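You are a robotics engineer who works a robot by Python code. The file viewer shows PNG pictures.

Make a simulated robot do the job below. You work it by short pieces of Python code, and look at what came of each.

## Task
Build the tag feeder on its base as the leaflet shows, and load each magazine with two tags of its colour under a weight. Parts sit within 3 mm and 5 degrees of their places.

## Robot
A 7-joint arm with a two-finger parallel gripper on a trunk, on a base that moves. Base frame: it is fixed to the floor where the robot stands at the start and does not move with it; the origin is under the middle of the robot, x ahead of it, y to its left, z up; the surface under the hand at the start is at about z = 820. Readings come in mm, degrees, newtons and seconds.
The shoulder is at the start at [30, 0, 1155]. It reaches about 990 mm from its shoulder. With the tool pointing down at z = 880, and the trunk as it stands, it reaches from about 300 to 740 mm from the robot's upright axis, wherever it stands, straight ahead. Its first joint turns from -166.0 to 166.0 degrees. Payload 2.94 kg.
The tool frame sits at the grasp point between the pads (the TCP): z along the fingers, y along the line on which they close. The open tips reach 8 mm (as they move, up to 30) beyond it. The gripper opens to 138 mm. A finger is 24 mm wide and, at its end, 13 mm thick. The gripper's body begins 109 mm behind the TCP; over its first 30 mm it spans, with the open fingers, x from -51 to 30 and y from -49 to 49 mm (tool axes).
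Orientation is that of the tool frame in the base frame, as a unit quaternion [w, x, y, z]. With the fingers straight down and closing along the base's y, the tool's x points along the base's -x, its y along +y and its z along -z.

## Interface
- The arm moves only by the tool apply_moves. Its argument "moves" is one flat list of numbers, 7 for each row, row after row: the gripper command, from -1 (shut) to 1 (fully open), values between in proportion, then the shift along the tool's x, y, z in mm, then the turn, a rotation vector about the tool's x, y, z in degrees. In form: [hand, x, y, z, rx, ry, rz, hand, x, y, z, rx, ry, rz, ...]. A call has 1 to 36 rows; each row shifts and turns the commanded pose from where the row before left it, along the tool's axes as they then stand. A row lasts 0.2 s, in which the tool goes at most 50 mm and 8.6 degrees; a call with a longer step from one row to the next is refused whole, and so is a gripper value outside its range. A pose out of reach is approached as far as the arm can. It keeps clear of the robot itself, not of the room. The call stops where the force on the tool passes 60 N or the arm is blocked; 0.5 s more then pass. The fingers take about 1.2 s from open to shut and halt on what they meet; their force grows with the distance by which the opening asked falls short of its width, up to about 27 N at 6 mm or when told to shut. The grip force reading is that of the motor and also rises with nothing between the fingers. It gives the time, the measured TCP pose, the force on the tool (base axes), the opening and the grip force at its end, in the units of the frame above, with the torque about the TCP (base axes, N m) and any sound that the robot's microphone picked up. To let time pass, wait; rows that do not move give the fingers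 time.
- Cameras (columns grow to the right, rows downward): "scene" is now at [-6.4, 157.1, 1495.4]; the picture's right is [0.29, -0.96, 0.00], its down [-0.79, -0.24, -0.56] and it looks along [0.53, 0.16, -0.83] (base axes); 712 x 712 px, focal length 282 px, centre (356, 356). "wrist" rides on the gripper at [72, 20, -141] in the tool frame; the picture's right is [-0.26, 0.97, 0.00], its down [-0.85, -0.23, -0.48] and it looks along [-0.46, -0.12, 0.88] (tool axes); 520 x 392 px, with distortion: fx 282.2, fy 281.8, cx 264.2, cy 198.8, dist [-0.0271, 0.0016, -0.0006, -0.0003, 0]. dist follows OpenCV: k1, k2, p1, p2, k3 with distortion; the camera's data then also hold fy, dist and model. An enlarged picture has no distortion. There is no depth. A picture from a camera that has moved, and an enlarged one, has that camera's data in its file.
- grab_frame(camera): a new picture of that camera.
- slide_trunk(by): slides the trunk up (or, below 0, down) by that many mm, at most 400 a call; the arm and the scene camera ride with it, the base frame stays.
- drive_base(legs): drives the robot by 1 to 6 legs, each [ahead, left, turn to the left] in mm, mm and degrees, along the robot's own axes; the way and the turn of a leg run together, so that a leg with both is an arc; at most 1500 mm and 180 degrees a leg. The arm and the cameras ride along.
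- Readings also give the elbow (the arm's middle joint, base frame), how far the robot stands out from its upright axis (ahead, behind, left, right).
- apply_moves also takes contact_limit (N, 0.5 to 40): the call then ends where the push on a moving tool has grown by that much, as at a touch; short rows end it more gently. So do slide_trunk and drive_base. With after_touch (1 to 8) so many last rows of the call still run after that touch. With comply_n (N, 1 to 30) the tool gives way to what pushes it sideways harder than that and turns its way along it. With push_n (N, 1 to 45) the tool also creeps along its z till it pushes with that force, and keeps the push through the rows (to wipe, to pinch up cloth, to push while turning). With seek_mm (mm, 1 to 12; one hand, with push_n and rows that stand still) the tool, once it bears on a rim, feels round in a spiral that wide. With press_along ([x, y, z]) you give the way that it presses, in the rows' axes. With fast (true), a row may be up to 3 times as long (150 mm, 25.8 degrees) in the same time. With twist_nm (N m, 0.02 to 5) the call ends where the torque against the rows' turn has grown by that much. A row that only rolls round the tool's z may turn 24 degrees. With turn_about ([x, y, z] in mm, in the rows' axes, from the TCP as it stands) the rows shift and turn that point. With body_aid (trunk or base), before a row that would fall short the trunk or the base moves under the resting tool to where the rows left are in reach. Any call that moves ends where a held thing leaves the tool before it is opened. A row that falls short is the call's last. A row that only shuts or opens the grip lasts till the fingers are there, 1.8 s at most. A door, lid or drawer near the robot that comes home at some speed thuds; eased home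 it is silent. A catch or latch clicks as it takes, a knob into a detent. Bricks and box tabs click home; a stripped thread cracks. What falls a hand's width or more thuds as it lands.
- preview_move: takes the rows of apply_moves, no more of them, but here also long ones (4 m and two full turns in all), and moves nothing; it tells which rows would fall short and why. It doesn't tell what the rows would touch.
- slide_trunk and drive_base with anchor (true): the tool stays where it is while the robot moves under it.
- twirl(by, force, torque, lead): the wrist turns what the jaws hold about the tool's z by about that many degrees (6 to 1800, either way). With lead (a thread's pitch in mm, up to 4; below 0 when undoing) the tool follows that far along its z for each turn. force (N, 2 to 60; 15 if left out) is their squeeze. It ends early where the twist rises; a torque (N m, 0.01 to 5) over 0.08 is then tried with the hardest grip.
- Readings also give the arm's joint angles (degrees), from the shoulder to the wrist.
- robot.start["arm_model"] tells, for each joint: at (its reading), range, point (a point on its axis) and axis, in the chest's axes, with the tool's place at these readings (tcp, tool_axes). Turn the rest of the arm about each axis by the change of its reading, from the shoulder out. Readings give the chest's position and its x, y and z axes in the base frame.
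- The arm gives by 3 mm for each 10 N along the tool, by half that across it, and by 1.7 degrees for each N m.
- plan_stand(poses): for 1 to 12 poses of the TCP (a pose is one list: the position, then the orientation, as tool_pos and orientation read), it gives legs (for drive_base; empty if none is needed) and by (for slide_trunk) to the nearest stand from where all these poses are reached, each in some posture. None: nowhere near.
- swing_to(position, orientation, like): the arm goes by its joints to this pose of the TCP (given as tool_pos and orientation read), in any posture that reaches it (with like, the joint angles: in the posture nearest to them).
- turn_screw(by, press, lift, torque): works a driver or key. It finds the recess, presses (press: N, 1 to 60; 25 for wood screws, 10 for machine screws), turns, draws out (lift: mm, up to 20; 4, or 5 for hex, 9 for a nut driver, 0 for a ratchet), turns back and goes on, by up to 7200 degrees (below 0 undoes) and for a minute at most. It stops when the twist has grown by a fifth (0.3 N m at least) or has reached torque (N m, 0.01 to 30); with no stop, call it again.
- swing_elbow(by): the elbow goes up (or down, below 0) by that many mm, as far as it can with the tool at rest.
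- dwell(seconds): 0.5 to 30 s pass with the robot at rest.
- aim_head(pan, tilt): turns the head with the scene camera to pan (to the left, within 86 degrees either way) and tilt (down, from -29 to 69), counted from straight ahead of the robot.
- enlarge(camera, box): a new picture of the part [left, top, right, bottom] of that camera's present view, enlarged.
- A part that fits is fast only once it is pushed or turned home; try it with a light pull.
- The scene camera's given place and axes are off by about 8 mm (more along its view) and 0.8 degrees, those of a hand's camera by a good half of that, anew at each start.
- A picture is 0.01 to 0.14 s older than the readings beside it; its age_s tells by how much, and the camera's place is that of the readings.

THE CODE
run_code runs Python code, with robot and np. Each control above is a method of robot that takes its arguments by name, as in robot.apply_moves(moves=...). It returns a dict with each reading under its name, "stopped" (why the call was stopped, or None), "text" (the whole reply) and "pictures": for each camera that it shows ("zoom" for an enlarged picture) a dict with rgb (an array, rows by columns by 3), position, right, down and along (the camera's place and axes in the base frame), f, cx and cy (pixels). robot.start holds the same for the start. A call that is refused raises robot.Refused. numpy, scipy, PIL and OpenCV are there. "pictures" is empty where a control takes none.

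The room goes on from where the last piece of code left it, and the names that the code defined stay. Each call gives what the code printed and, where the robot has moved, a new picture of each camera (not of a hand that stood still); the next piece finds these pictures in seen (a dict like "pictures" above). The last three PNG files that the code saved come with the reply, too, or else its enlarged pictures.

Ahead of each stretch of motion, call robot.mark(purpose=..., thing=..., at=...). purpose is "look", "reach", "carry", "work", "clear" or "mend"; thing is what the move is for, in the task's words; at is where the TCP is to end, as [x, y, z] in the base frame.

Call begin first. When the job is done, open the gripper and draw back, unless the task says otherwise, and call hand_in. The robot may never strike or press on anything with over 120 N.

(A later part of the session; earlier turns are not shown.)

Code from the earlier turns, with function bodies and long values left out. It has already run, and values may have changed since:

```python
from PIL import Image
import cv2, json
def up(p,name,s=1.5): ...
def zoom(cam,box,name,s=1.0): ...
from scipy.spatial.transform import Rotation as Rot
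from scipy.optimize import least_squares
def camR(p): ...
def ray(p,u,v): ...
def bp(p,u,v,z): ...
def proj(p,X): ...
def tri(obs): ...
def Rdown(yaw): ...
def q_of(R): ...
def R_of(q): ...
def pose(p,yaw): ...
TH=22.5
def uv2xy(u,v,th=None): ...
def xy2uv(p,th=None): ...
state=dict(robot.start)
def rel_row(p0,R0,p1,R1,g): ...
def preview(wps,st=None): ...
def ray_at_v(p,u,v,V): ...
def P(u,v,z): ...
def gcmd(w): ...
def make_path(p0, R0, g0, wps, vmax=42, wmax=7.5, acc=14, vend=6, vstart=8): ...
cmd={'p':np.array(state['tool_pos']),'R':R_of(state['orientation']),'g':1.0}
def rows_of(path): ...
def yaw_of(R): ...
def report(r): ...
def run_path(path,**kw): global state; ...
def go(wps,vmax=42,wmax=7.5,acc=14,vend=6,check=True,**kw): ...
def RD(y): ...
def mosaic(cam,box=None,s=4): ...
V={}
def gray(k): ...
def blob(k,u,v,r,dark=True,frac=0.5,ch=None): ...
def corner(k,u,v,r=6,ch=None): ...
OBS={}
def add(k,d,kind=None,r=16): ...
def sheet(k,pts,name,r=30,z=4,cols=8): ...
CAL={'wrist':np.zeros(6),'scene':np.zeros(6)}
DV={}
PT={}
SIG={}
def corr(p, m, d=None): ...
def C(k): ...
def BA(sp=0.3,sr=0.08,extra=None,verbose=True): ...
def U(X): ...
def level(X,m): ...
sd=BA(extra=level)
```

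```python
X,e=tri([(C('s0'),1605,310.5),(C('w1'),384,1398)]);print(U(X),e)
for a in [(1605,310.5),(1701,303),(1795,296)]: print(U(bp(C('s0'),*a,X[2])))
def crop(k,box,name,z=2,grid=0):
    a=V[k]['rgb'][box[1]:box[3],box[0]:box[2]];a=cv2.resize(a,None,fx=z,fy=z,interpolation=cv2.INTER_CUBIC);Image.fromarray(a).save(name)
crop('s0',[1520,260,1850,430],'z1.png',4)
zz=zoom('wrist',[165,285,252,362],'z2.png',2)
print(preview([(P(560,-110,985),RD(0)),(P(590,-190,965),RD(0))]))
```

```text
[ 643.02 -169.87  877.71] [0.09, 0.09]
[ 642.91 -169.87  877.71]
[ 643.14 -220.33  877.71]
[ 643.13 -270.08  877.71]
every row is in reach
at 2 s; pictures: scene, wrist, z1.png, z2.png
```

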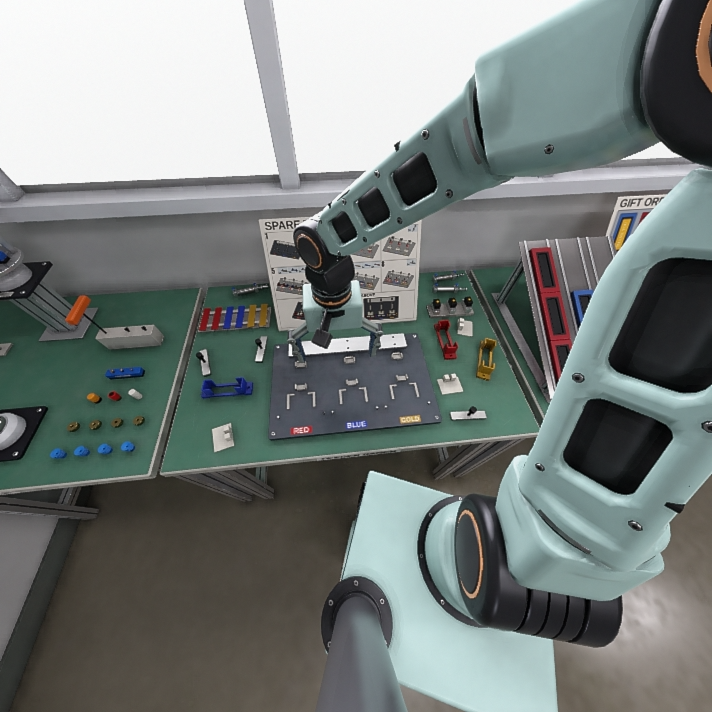

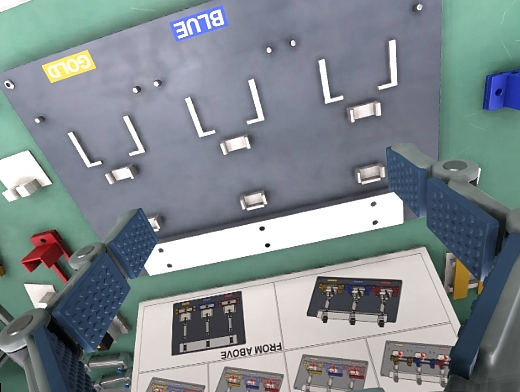

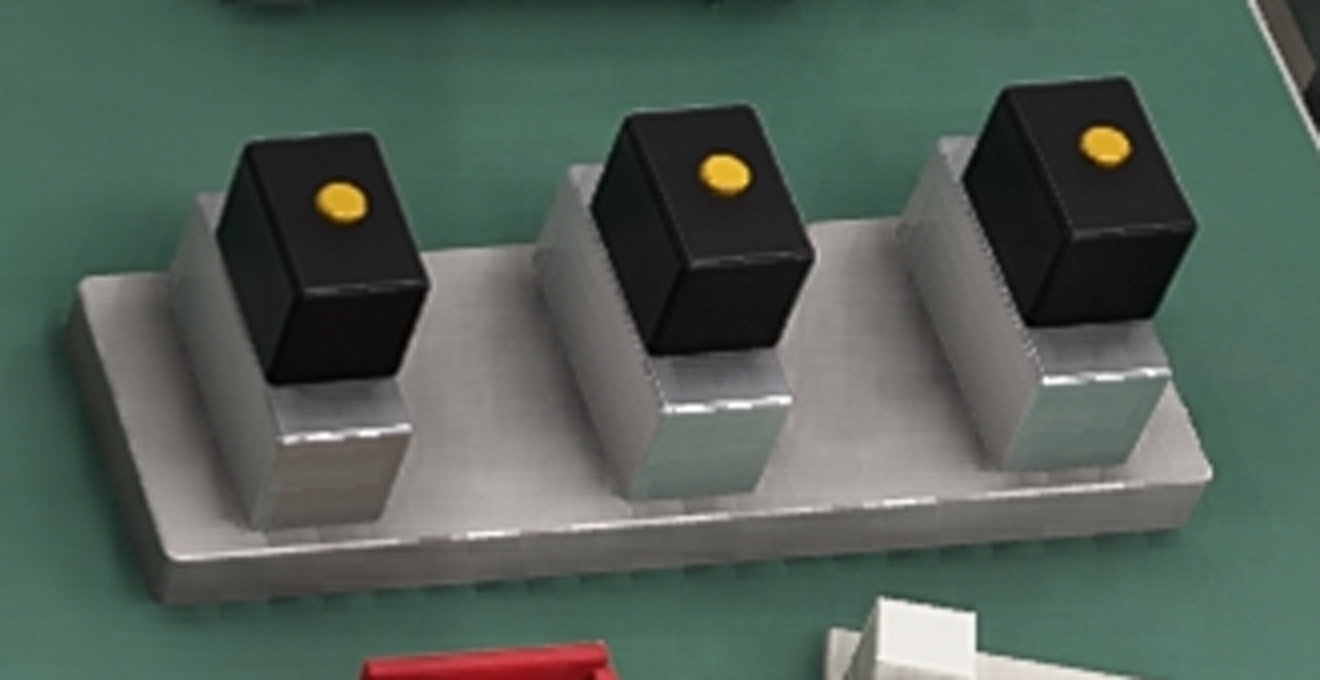

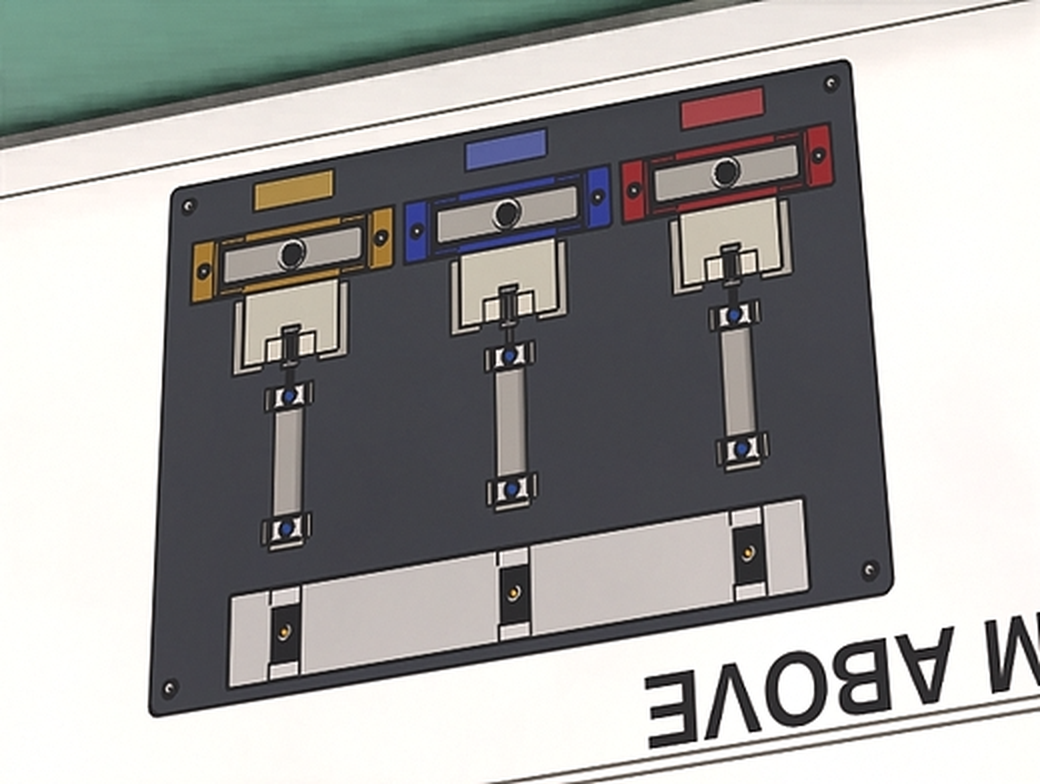

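```python
robot.mark(purpose='reach',thing='valve',at=[float(x) for x in P(643,-170,890)])
r=go([(P(570,-150,975),RD(0),gcmd(60),120),(P(638,-170,942),RD(0),gcmd(42))])
V['w2']=mosaic('wrist',None,4)
V['s2']=mosaic('scene',[280,200,520,440],6)
Image.fromarray(V['w2']['rgb']).save('b.png');Image.fromarray(V['s2']['rgb']).save('a.png')
```

```text
t 6.2 uvz [ 637.36 -170.27  944.5 ] yaw -0.01 err [-0.49 -0.49  2.5 ] [-0.02  0.11 -0.01] F [0.1, 0.9, -0.1] T [-0.01, 0.04, -0.05] w 41.4 gf 0.1 stop None
   joints [9.3, 56.3, 33.5, 65.7, -30.1, 66.3, 1.5] elbow [341.1, -29.8, 1331.7] chest [-0.8, -0.1, 1154.9] {"joints allow a turn about the tool's z of": [210.0, -190.0]}
at 6 s; pictures: scene, wrist, a.png
```

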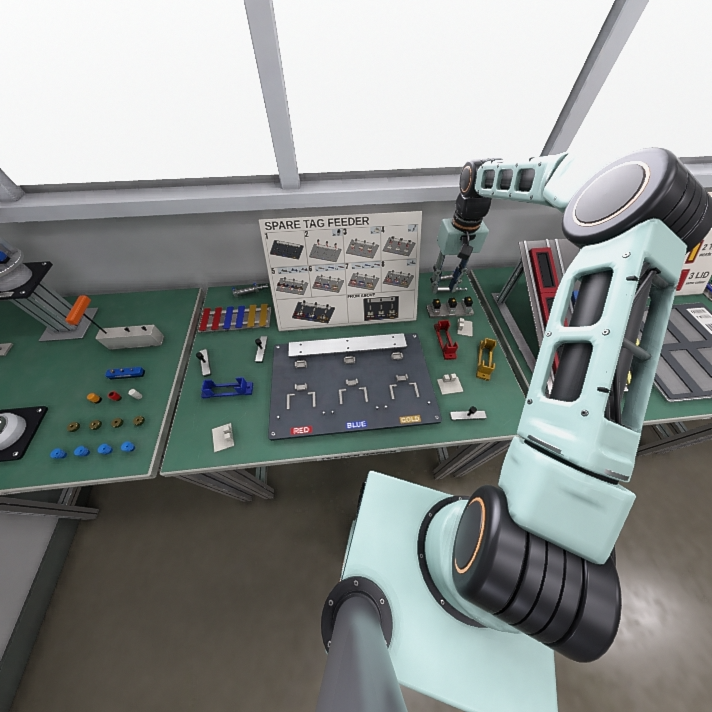

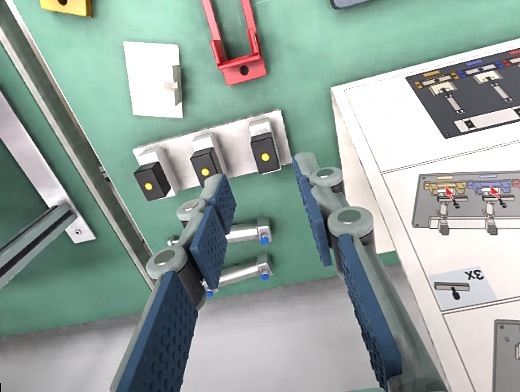

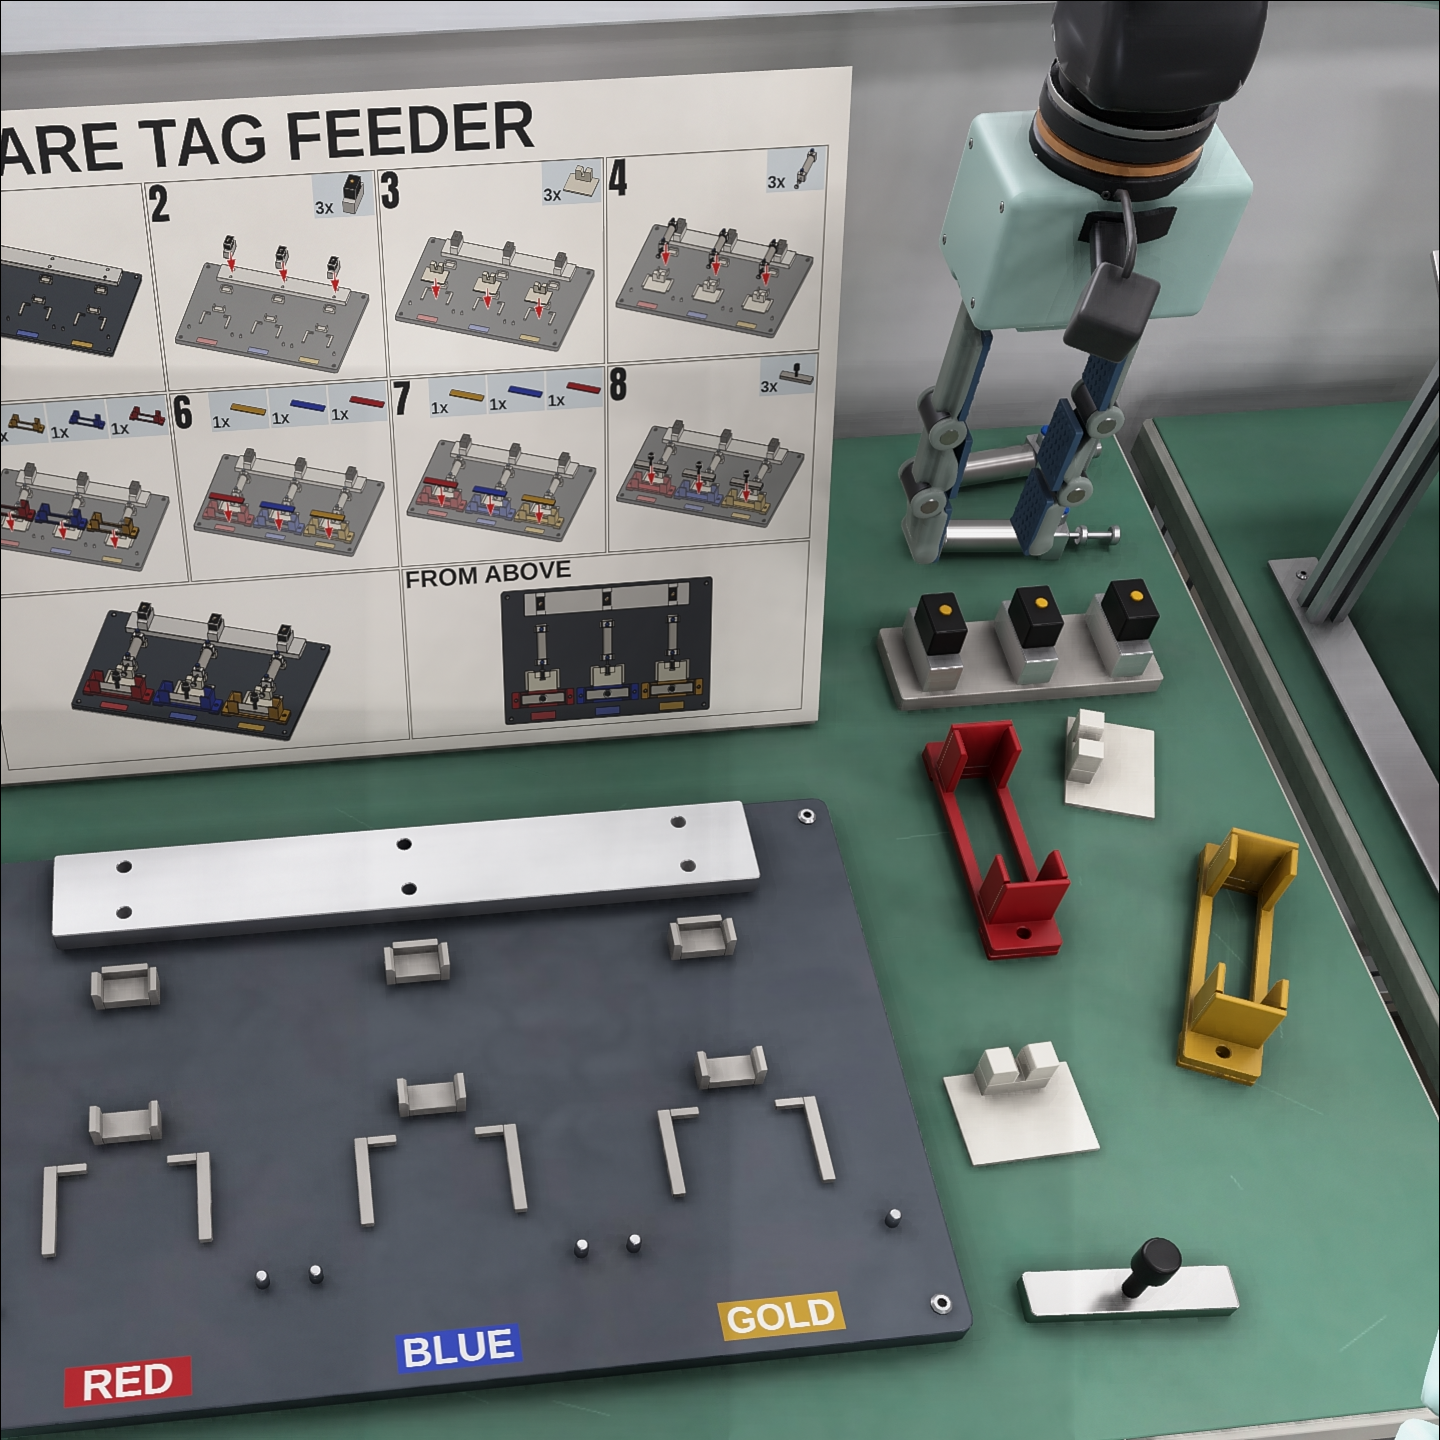

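View /workdir/runs/start0/b.png

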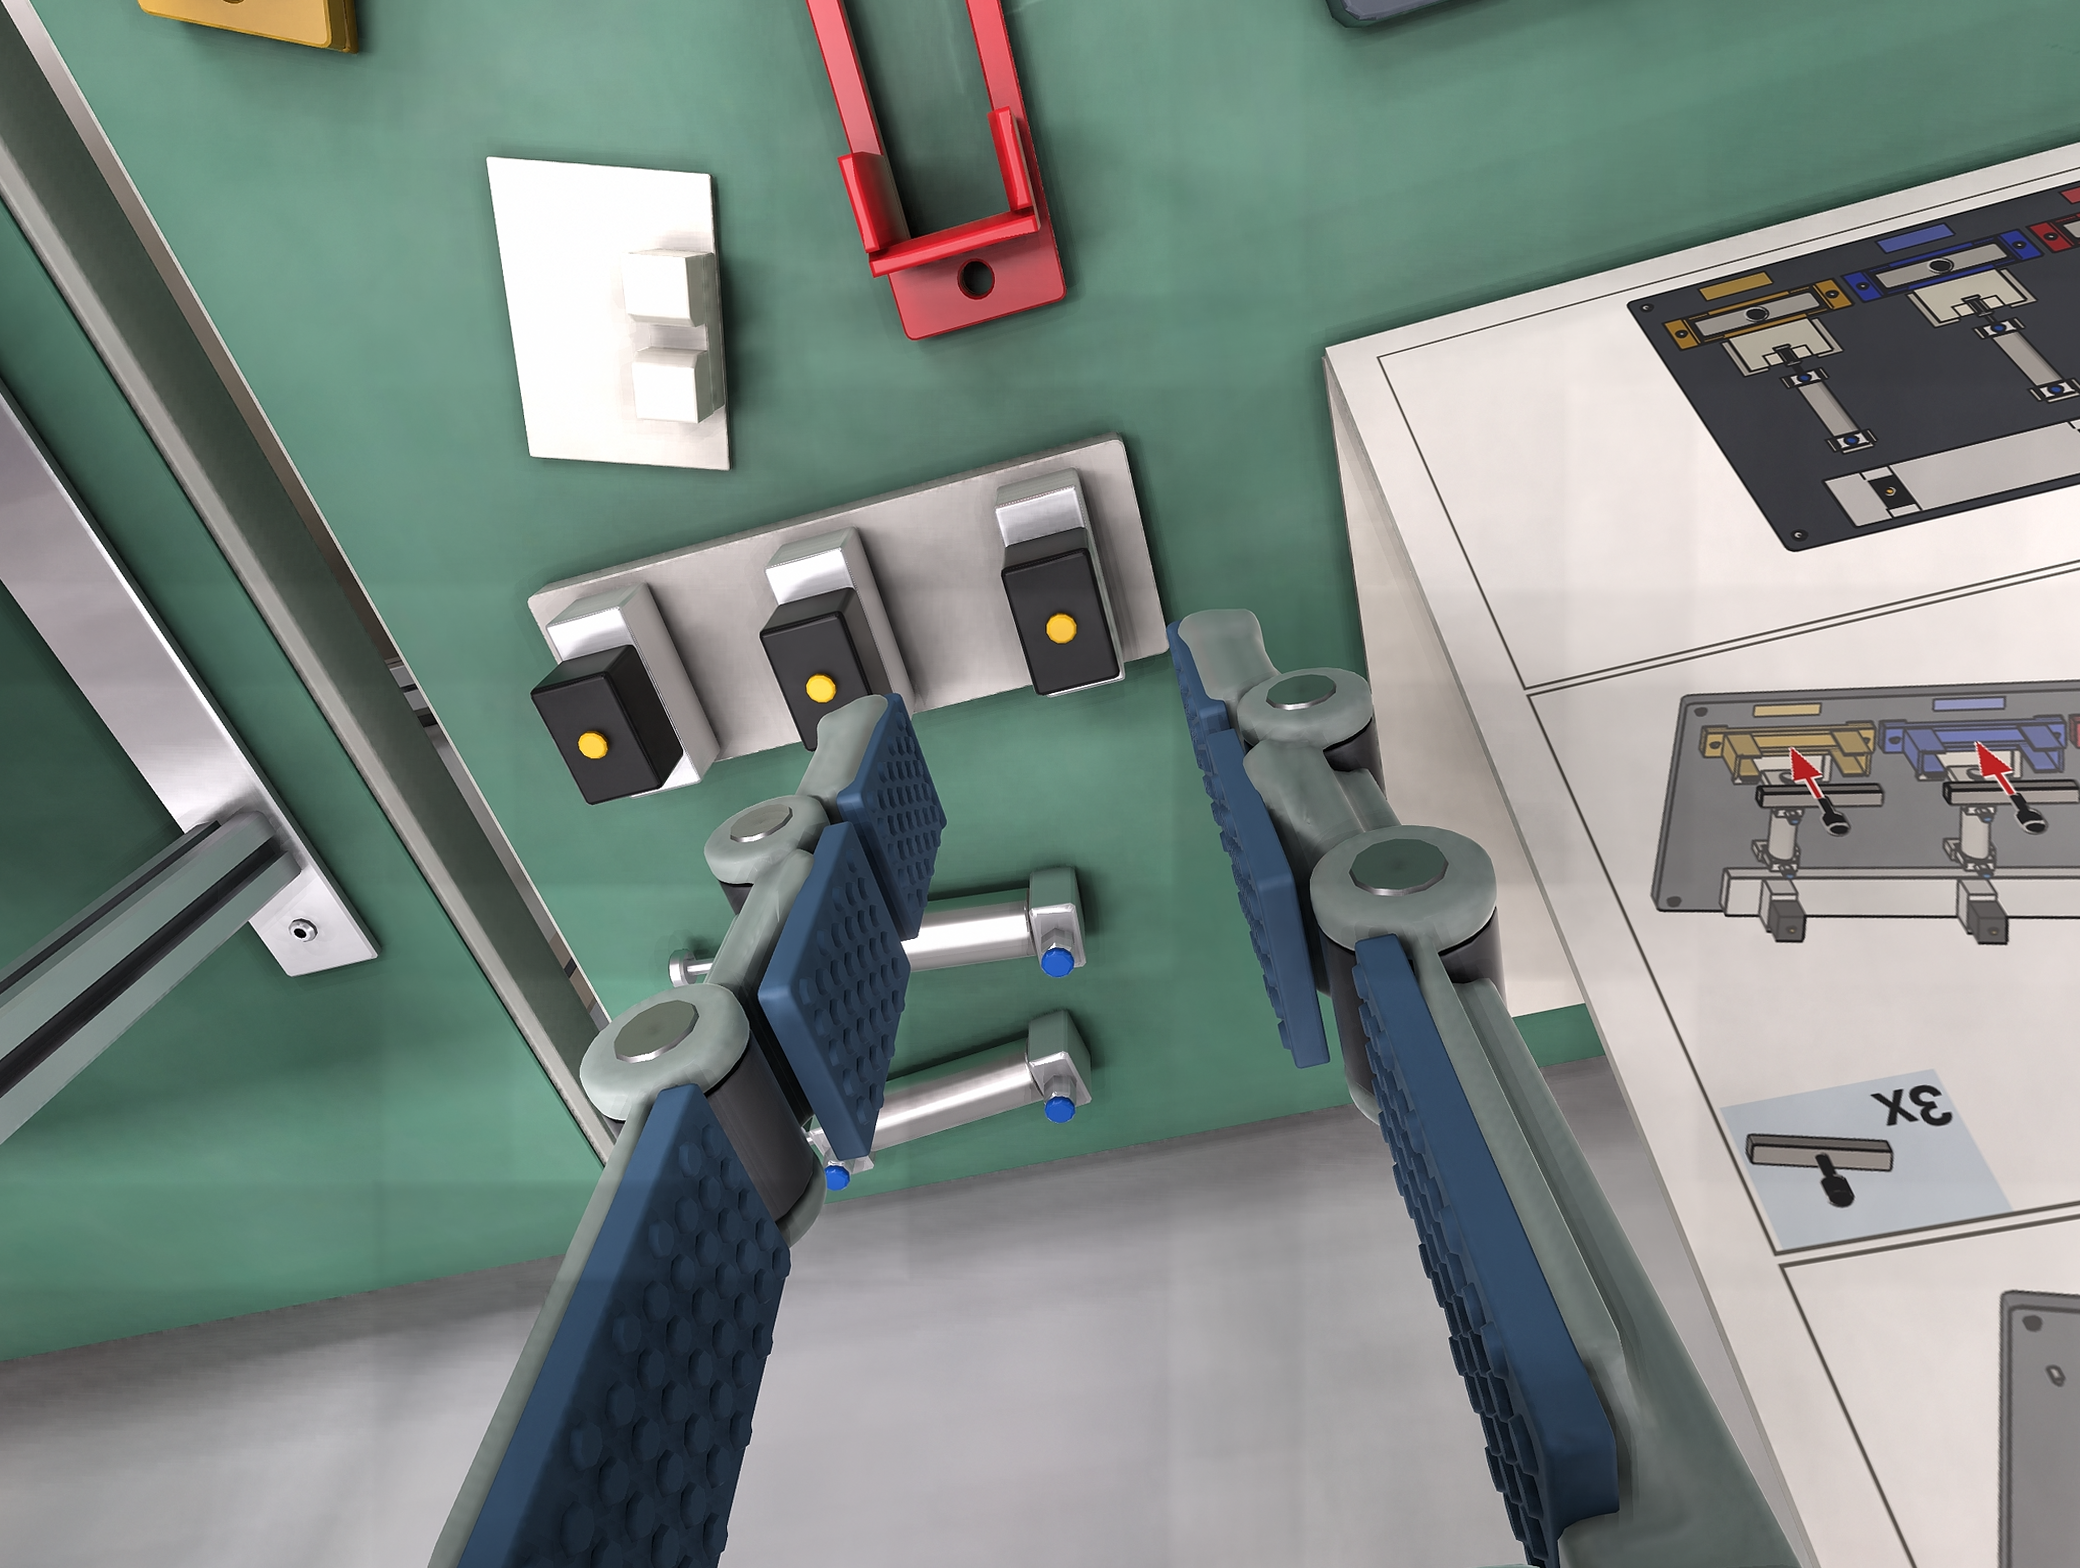

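```python
yel=lambda a:(a[...,0]+a[...,1])/2-a[...,2]
blu=lambda a:a[...,2]-a[...,0]
def addc(k,d,ch,r):
    for n,(u,v) in d.items():
        a=blob(k,u,v,r,False,0.5,ch);OBS[(k,n)]=a
        if np.hypot(a[0]-u,a[1]-v)>3: print('moved',k,n,a)
add('s2',dict(hRf=(124,867),hRn=(124,912),hBf=(404,845),hBn=(409,889),hGf=(678,822),hGn=(688,866)),'dark',13)
add('s2',dict(sBR=(806,816),sFR=(941,1303)),'dark',7)
add('s2',dict(p2=(261,1276),p3=(315,1271),p4=(581,1245),p5=(634,1240),p6=(893,1215)),'bright',12)
addc('s0',dict(vL=(1605,310),vM=(1701,303),vR=(1795,296)),yel,11)
addc('s2',dict(vL=(945,610),vM=(1041,603),vR=(1136,596)),yel,11)
addc('w2',dict(vL=(1061,628),vM=(820,688),vR=(593,745)),yel,24)
addc('s0',dict(c2b=(1597,209),c2f=(1721,209),c1b=(1595,150),c1f=(1707,132),cLb=(380,232),cLf=(508,204)),blu,13)
addc('w2',dict(c2b=(1057,962),c1b=(1060,1108),c1f=(837,1177)),blu,24)
addc('w1',dict(c2b=(467,1498),vL=(384,1398)) if 0 else dict(c2b=(467,1498)),blu,16)
addc('w0',dict(cLf=(1792,1360)),blu,14)
for n in('c2b','c2f','c1b','c1f','cLb','cLf'): SIG[n]=2.5
for n in('vL','vM','vR'): SIG[n]=1.2
add('s2',dict(lfR=(802,709),lfM=(410,739),lfC=(401,569),lfR2=(809,541),lfR3=(818,352),xs=(1301,575.5),f1=(927,502),f2=(946,433),f3=(1076,491),f4=(1106,423),pA1=(1154,817),pA2=(1154,731),pA3=(1065,803)))
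add('w2',dict(lfR=(1378,357),lfR2=(1528,691),lfR3=(1779,1259),xs=(301,932),f1=(1300,690),f2=(1399,866),f3=(761,822),f4=(655,1030),pA1=(487,157),pA2=(530,456),pA3=(709,174)))
add('w1',dict(lfR2=(546,1504)))
for k in('s2','w2'): sheet(k,{n:a for (kk,n),a in OBS.items() if kk==k and n[0] not in 'hp' or kk==k and n[:2]=='pA'},'c_%s.png'%k,20 if k=='s2' else 56,4 if k=='s2' else 2)
sd=BA(extra=level)
for n in ['f1','f2','f3','f4']: print(n,V['w2']['tR'].inv().apply(PT[n]-V['w2']['tp']))
for n in ['vL','vM','vR','c2b','c1b','c1f','cLf','pA1','pA2','pA3','hRn','hRf','hBn','hBf','hGn','hGf','bTL']: print(n,U(PT[n]),sd[n])
for k in('w0','w1','w2'):
    p=V[k];print(p['tR'].inv().apply(p['position']-p['tp']),np.degrees((p['tR'].inv()*Rot.from_matrix(camR(p))).as_rotvec()))
```

```text
wrist [2.38 1.06 0.65 0.05 0.23 0.04] +- [2.35 2.62 3.34 0.11 0.12 0.12] 
scene [-4.07 -5.66  3.14 -0.25  0.54  0.38] +- [3.21 3.17 3.46 0.17 0.14 0.12] cost 55.4
s0 [ 0.04  0.05  0.06 -0.01  0.01  0.01] rms 0.4 0.55 worst rTL 2.2
s2 [-0.04 -0.04 -0.05  0.01 -0.01 -0.02] rms 1.09 0.7 worst f1 4.7
w0 [ 0.05 -0.05  0.29  0.03 -0.05  0.  ] rms 0.47 0.65 worst lfR 1.6
w1 [-0.08  0.05 -0.82 -0.01 -0.05  0.01] rms 0.3 0.47 worst lfR 1.3
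w2 [ 0.02 -0.01  0.24 -0.03  0.1  -0.01] rms 0.18 0.28 worst f1 0.5
f1 [ 12.04  37.49 -17.26]
f2 [ 10.91  38.76 -55.52]
f3 [ 13.71 -29.51 -21.13]
f4 [ 13.56 -30.81 -59.25]
vL [ 640.19 -165.57  876.79] [2.31 2.29 3.81]
vM [ 639.98 -215.32  876.63] [2.39 2.34 3.86]
vR [ 639.88 -265.24  876.17] [2.49 2.41 3.88]
c2b [ 729.91 -190.27  859.83] [2.67 2.29 4.01]
c1b [ 774.67 -201.57  862.33] [5.8  2.36 6.52]
c1f [ 775.63 -263.4   869.5 ] [12.78  2.86 11.73]
cLf [796.79 397.22 860.26] [4.53 2.96 5.09]
pA1 [ 532.96 -253.16  831.61] [2.43 2.43 3.74]
pA2 [ 587.19 -272.17  831.32] [2.45 2.43 3.79]
pA3 [ 546.85 -212.52  830.85] [2.38 2.38 3.74]
hRn [515.01 250.68 853.83] [2.05 2.   3.78]
hRf [540.97 250.54 853.83] [2.05 1.98 3.78]
hBn [514.04 119.21 853.8 ] [2.11 2.14 3.78]
hBf [539.98 119.06 853.81] [2.11 2.11 3.78]
hGn [513.08 -12.1  853.8 ] [2.21 2.29 3.78]
hGf [539.03 -12.28 853.81] [2.21 2.26 3.78]
bTL [304.96 145.04 841.7 ] [2.2  2.35 3.76]
[  73.38   19.48 -140.91] [-19.86 -26.23 102.61]
[  72.3    19.57 -142.41] [-19.9  -25.92 102.75]
[  72.33   20.79 -141.05] [-19.92 -26.03 102.59]
at 6 s; pictures: c_s2.png, c_w2.png
```

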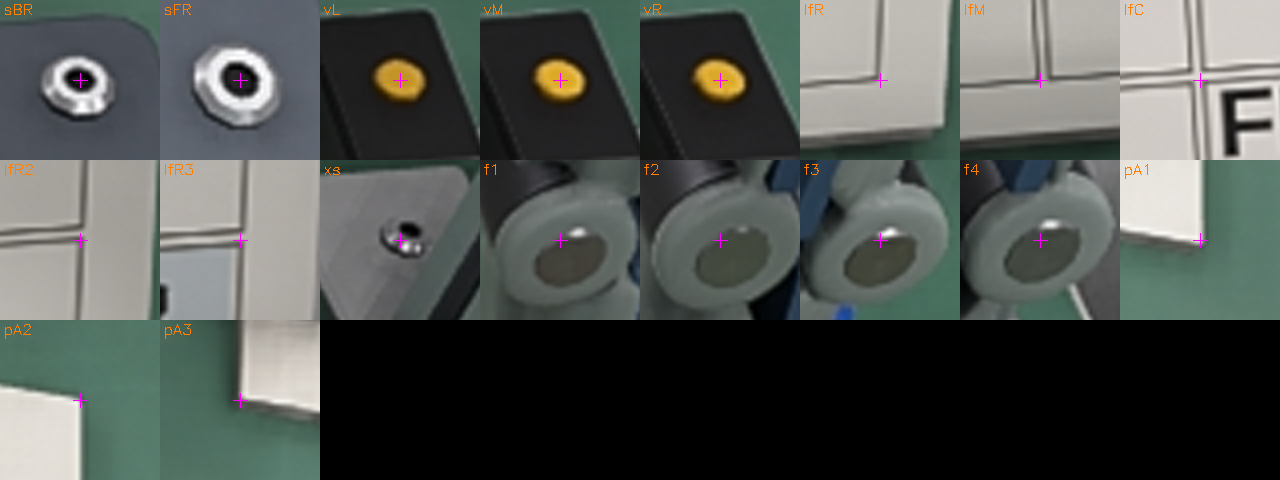

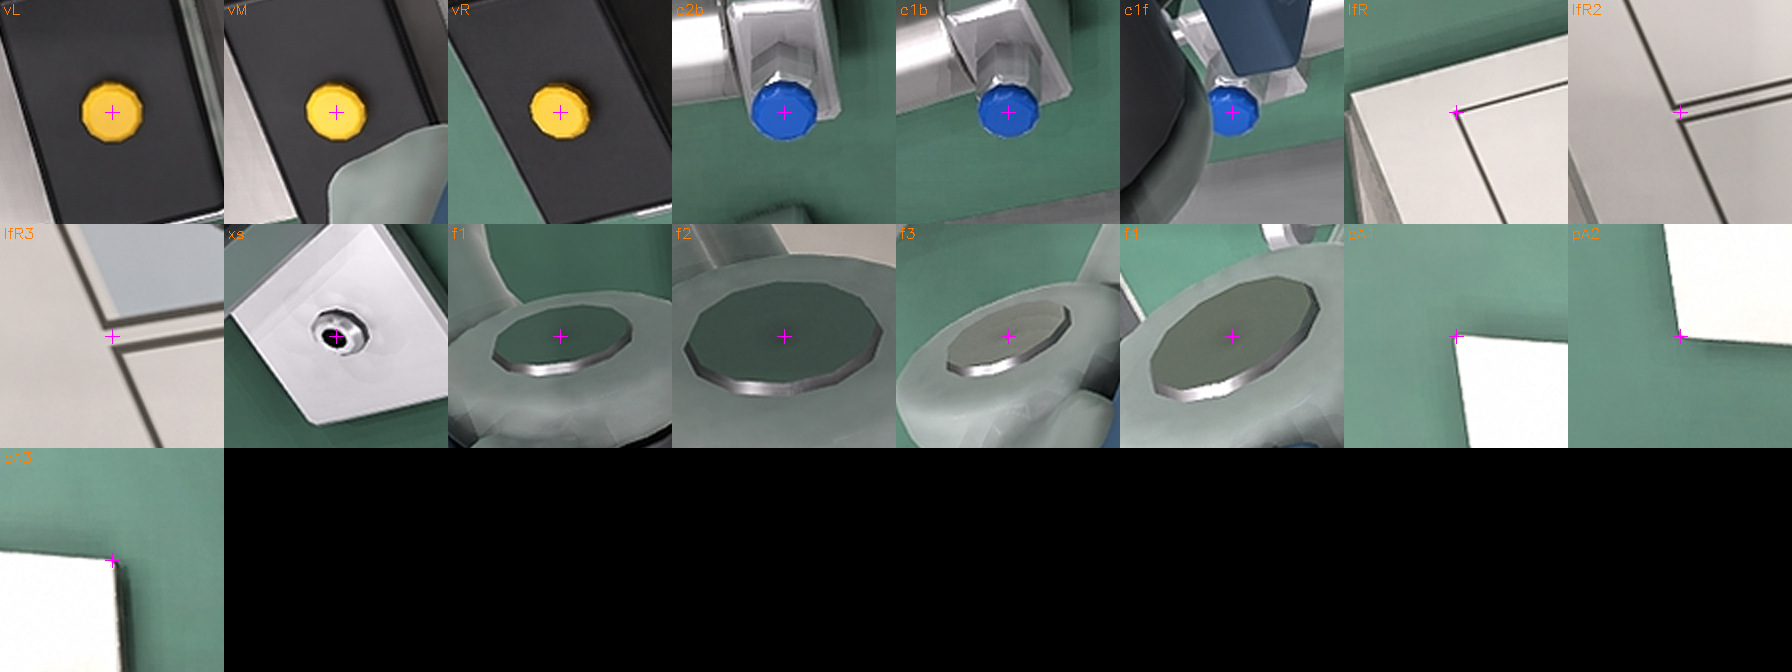

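```python
add('s2',dict(xs=(1303,573),f1=(929.5,506),f2=(949,437),f3=(1076,494.5),f4=(1106,427)))
add('w2',dict(xs=(300,932.5),lfR3=(1777,1260),f1=(1301,690.5),f2=(1398.5,866.5)))
RELS=[]
def addrel(p): RELS.append((p['tR'].inv().apply(p['position']-p['tp']),p['tR'].inv()*Rot.from_matrix(camR(p))))
for k in('w0','w1','w2'): addrel(V[k])
NOM={'p':np.mean([a for a,b in RELS],0),'R':Rot.concatenate([b for a,b in RELS]).mean()}
def fuse(p):
    # mean of the tool reading and the camera reading
    if 'raw' not in p: p['raw']=(np.array(p['position']),Rot.from_matrix(camR(p)))
    cp,cR=p['raw'];R=Rot.concatenate([cR,p['tR']*NOM['R']]).mean();pos=(cp+p['tp']+p['tR'].apply(NOM['p']))/2
    M=R.as_matrix();p.update(position=pos,right=M[:,0],down=M[:,1],along=M[:,2])
for k in('w0','w1','w2'): fuse(V[k])
def cam_in_tool(m=None):
    m=CAL['wrist'] if m is None else m
    return NOM['p']+NOM['R'].apply(m[:3]),NOM['R']*Rot.from_rotvec(np.radians(m[3:]))
def CT(k,m=None):
    p,R=cam_in_tool(m);M=R.as_matrix();q=dict(V[k]);q.update(position=p,right=M[:,0],down=M[:,1],along=M[:,2]);return q
def toolpose(k,m=None):
    c=C(k) if m is None else corr(V[k],m,DV.get(k));p,R=cam_in_tool(m);Rt=Rot.from_matrix(camR(c))*R.inv();return c['position']-Rt.apply(p),Rt
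def sym(X,m):
    p,R=toolpose('w2',m['wrist']);F={n:R.inv().apply(X[n]-p) for n in('f1','f2','f3','f4')};o=[]
    for a,b in(('f1','f3'),('f2','f4')): o+=list((F[a]-F[b]*[1,-1,1])/0.3)
    o+=[(F['f1'][0]-F['f2'][0])/0.3]
    return np.r_[level(X,m),o]
sd=BA(sp=0.35,sr=0.08,extra=sym)
p,R=toolpose('w2')
for n in ['f1','f2','f3','f4']: print(n,R.inv().apply(PT[n]-p))
print(cam_in_tool()[0])
def rect(c,O,ex,ey,w,h,s=10,name=None,grid=10,lab=(0,0),sgn=(1,1)):
    # picture of the plane O+a*ex+b*ey, a to the right in -w..w, b downward in -h..h
    a=(np.arange(int(2*w*s))+.5)/s-w;b=(np.arange(int(2*h*s))+.5)/s-h;A,B=np.meshgrid(a,b)
    X=np.array(O,float)+A.reshape(-1,1)*np.array(ex,float)+B.reshape(-1,1)*np.array(ey,float)
    uv=(proj(c,X)-.5).astype(np.float32).reshape(len(b),len(a),2)
    im=cv2.remap(c['rgb'],uv[...,0],uv[...,1],cv2.INTER_CUBIC)
    if grid:
        ov=im.copy()
        for t in np.arange(np.ceil((lab[0]-w)/grid)*grid,lab[0]+w,grid):
            x=int(round(((t-lab[0])*sgn[0]+w)*s-.5));cv2.line(ov,(x,0),(x,im.shape[0]),(255,0,255),1);cv2.putText(im,'%g'%t,(x+2,12),0,0.4,(255,128,0),1);cv2.putText(ov,'%g'%t,(x+2,12),0,0.4,(255,128,0),1)
        for t in np.arange(np.ceil((lab[1]-h)/grid)*grid,lab[1]+h,grid):
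            y=int(round(((t-lab[1])*sgn[1]+h)*s-.5));cv2.line(ov,(0,y),(im.shape[1],y),(255,0,255),1);cv2.putText(im,'%g'%t,(2,y-2),0,0.4,(255,128,0),1);cv2.putText(ov,'%g'%t,(2,y-2),0,0.4,(255,128,0),1)
        im=cv2.addWeighted(im,0.6,ov,0.4,0)
    if name: Image.fromarray(im).save(name)
    return im
ims=[rect(CT(k),[0,y,-5],[1,0,0],[0,0,1],20,40,10,None,4,(0,-5)) for k,y in(('w1',-69.1),('w1',69.1),('w2',-20.7))]
Image.fromarray(np.hstack(ims)).save('z1.png')
```

```text
wrist [ 0.27 -0.02  0.58 -0.05  0.14  0.02] +- [0.69 2.6  3.32 0.1  0.11 0.1 ] 
scene [-2.73 -5.95  1.13 -0.36  0.61  0.33] +- [1.65 3.05 3.41 0.16 0.13 0.1 ] cost 27.8
s0 [-0.    0.08  0.02 -0.01  0.01 -0.  ] rms 0.37 0.48 worst rTL 2.2
s2 [ 0.01 -0.07 -0.01  0.01 -0.   -0.01] rms 0.24 0.32 worst lfR2 0.8
w0 [ 0.03 -0.03  0.24  0.02 -0.02  0.01] rms 0.45 0.57 worst rTL 1.6
w1 [-0.04  0.04 -0.63  0.03  0.02  0.  ] rms 0.25 0.35 worst lfM 1.1
w2 [ 0.01 -0.02  0.25 -0.05 -0.01 -0.01] rms 0.09 0.15 worst c1f 0.3
f1 [ 13.48  34.57 -17.18]
f2 [ 13.36  35.58 -56.63]
f3 [ 13.41 -34.23 -17.19]
f4 [ 13.37 -35.46 -56.53]
[  72.35   20.14 -140.94]
at 6 s; pictures: z1.png
```

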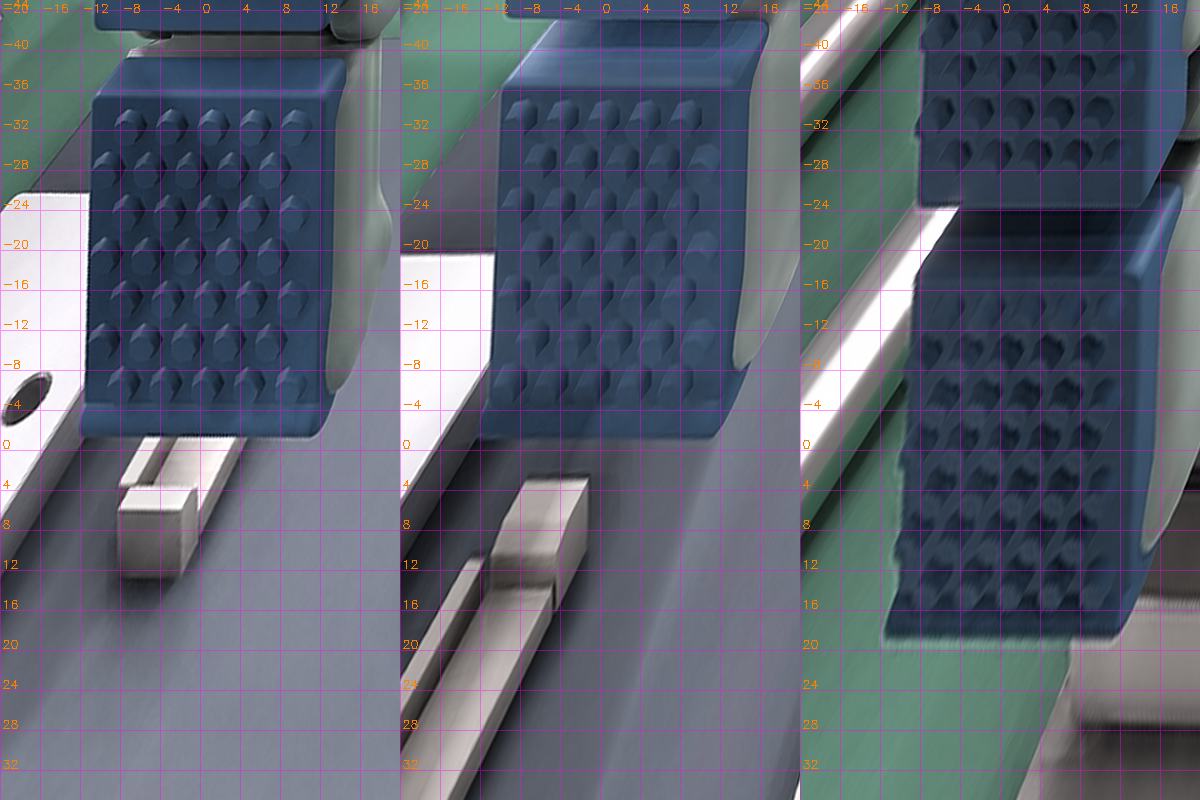

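```python
EU=np.r_[uv2xy(1,0),0];EV=np.r_[uv2xy(0,1),0];EZ=np.array([0,0,1.])
def top(k,u,v,z,w,h,s=10,name=None,grid=10):
    return rect(C(k),P(u,v,z),-EV,-EU,w,h,s,name,grid,(v,u),(-1,-1))
for n in ['vL','vM','vR','hRn','hRf','hBn','hBf','hGn','hGf','bTL','pA1','pA2']: print(n,U(PT[n]))
def T2(*o):
    X,e=tri([(C(o[i]),o[i+1],o[i+2]) for i in range(0,len(o),3)]);return U(X),e
print('tray corner',T2('s0',1562,399.5,'w2',1121,437),T2('s0',1822,379,'w2',528,598))
print('body corner',T2('s0',1589.5,370,'w2',1078,484),T2('s0',1622,367.5,'w2',997,507))
print('coil corner',T2('s0',1594.5,333,'w2',1088,548),T2('s0',1626.5,330.5,'w2',1002,572))
zt=PT['vL'][2]-1.2
a=top('w2',641,-217,zt,70,30,10,None,5);b=top('s2',641,-217,zt,70,30,10,None,5)
Image.fromarray(np.vstack([a,b])).save('z1.png')
```

```text
vL [ 639.27 -168.53  876.3 ]
vM [ 639.  -218.4  876.3]
vR [ 638.82 -268.39  876.06]
hRn [514.01 248.77 852.63]
hRf [540.03 248.62 852.63]
hBn [513.15 116.94 852.62]
hBf [539.16 116.79 852.62]
hGn [512.32 -14.86 852.62]
hGf [538.35 -15.04 852.62]
bTL [303.53 142.86 840.49]
pA1 [ 531.85 -256.27  831.33]
pA2 [ 586.12 -275.41  831.09]
tray corner (array([ 614.65, -148.43,  838.79]), [0.3, 0.3]) (array([ 613.96, -286.81,  839.08]), [0.02, 0.02])
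body corner (array([ 617.6 , -159.16,  856.77]), [0.06, 0.06]) (array([ 617.84, -176.25,  856.42]), [0.0, 0.0])
coil corner (array([ 625.59, -159.5 ,  875.18]), [0.17, 0.17]) (array([ 626.11, -176.51,  874.48]), [0.32, 0.32])
at 6 s; pictures: z1.png
```

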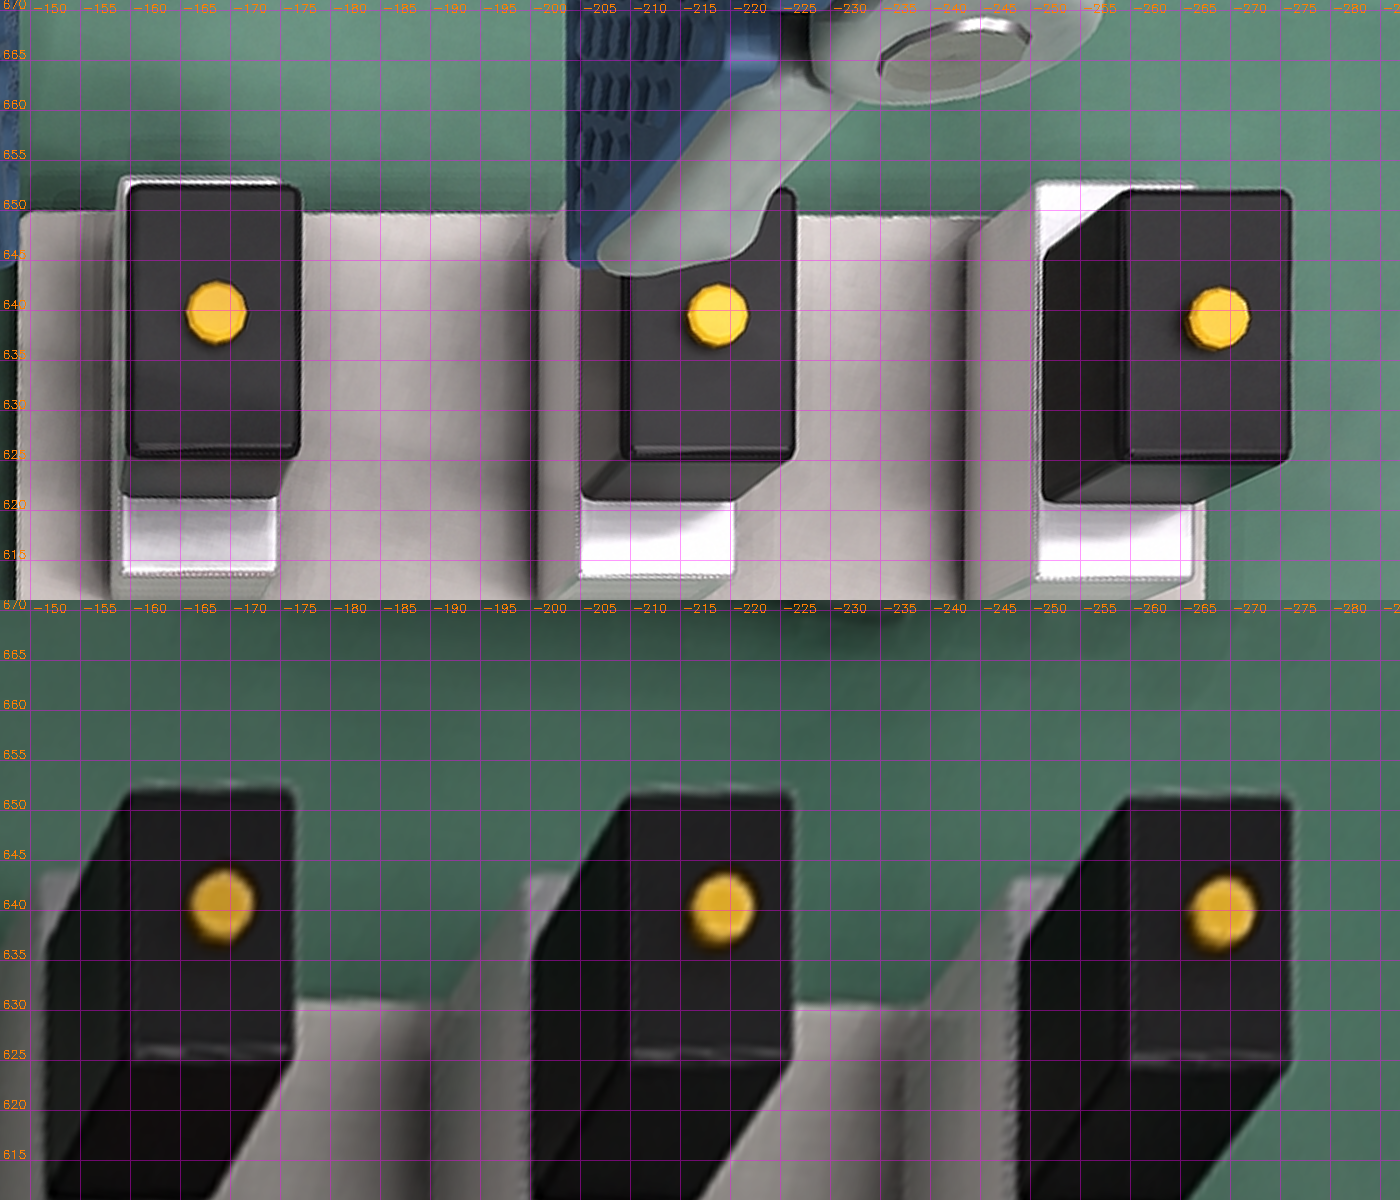

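```python
def sync(k=None):
    if k: p,R=toolpose(k)
    else: p,R=np.array(state['tool_pos']),R_of(state['orientation'])
    cmd.update(p=p,R=R)
def grip(g,n=1):
    return run_path([(cmd['p'].copy(),cmd['R'],g)]*n)
def shot(k,box=None,s=4,save='b.png'):
    V[k]=mosaic('wrist',box,s);addrel(V[k]);fuse(V[k])
    if save: Image.fromarray(V[k]['rgb']).save(save)
    p,R=toolpose(k);print(k,'tool',U(p),'yaw',round(yaw_of(R)-TH,2),'tilt',np.degrees(R.apply([0,0,1])[:2]))
sync('w2');print(U(cmd['p']))
robot.mark(purpose='reach',thing='valve',at=[float(x) for x in P(639.1,-168.4,876.5)])
path=make_path(cmd['p'],cmd['R'],cmd['g'],[(P(639.1,-168.4,905),RD(-0.3),gcmd(32),10),(P(639.1,-168.4,876.5),RD(-0.3),gcmd(30))],vmax=22,vend=4)
r=run_path(path+[(path[-1][0],path[-1][1],-1.0)])
shot('w3',[130,98,390,294])
```

```text
[ 637.53 -169.95  944.56]
t 8.1 uvz [ 639.55 -168.9   876.6 ] yaw -0.49 err [ 0.6  -0.29  0.1 ] [ 0.13 -0.09 -0.19] F [-0.3, -0.5, 0.1] T [0.0, 0.0, 0.02] w 17.6 gf 26.8 stop None
   joints [8.0, 61.7, 30.8, 66.5, -31.5, 59.7, 2.8] elbow [359.6, -27.4, 1298.9] chest [-0.8, -0.1, 1154.9] {"joints allow a turn about the tool's z of": [210.0, -190.0]}
w3 tool [ 639.64 -168.83  876.49] yaw -0.44 tilt [0.02 0.07]
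at 8 s; pictures: scene, wrist, b.png
```

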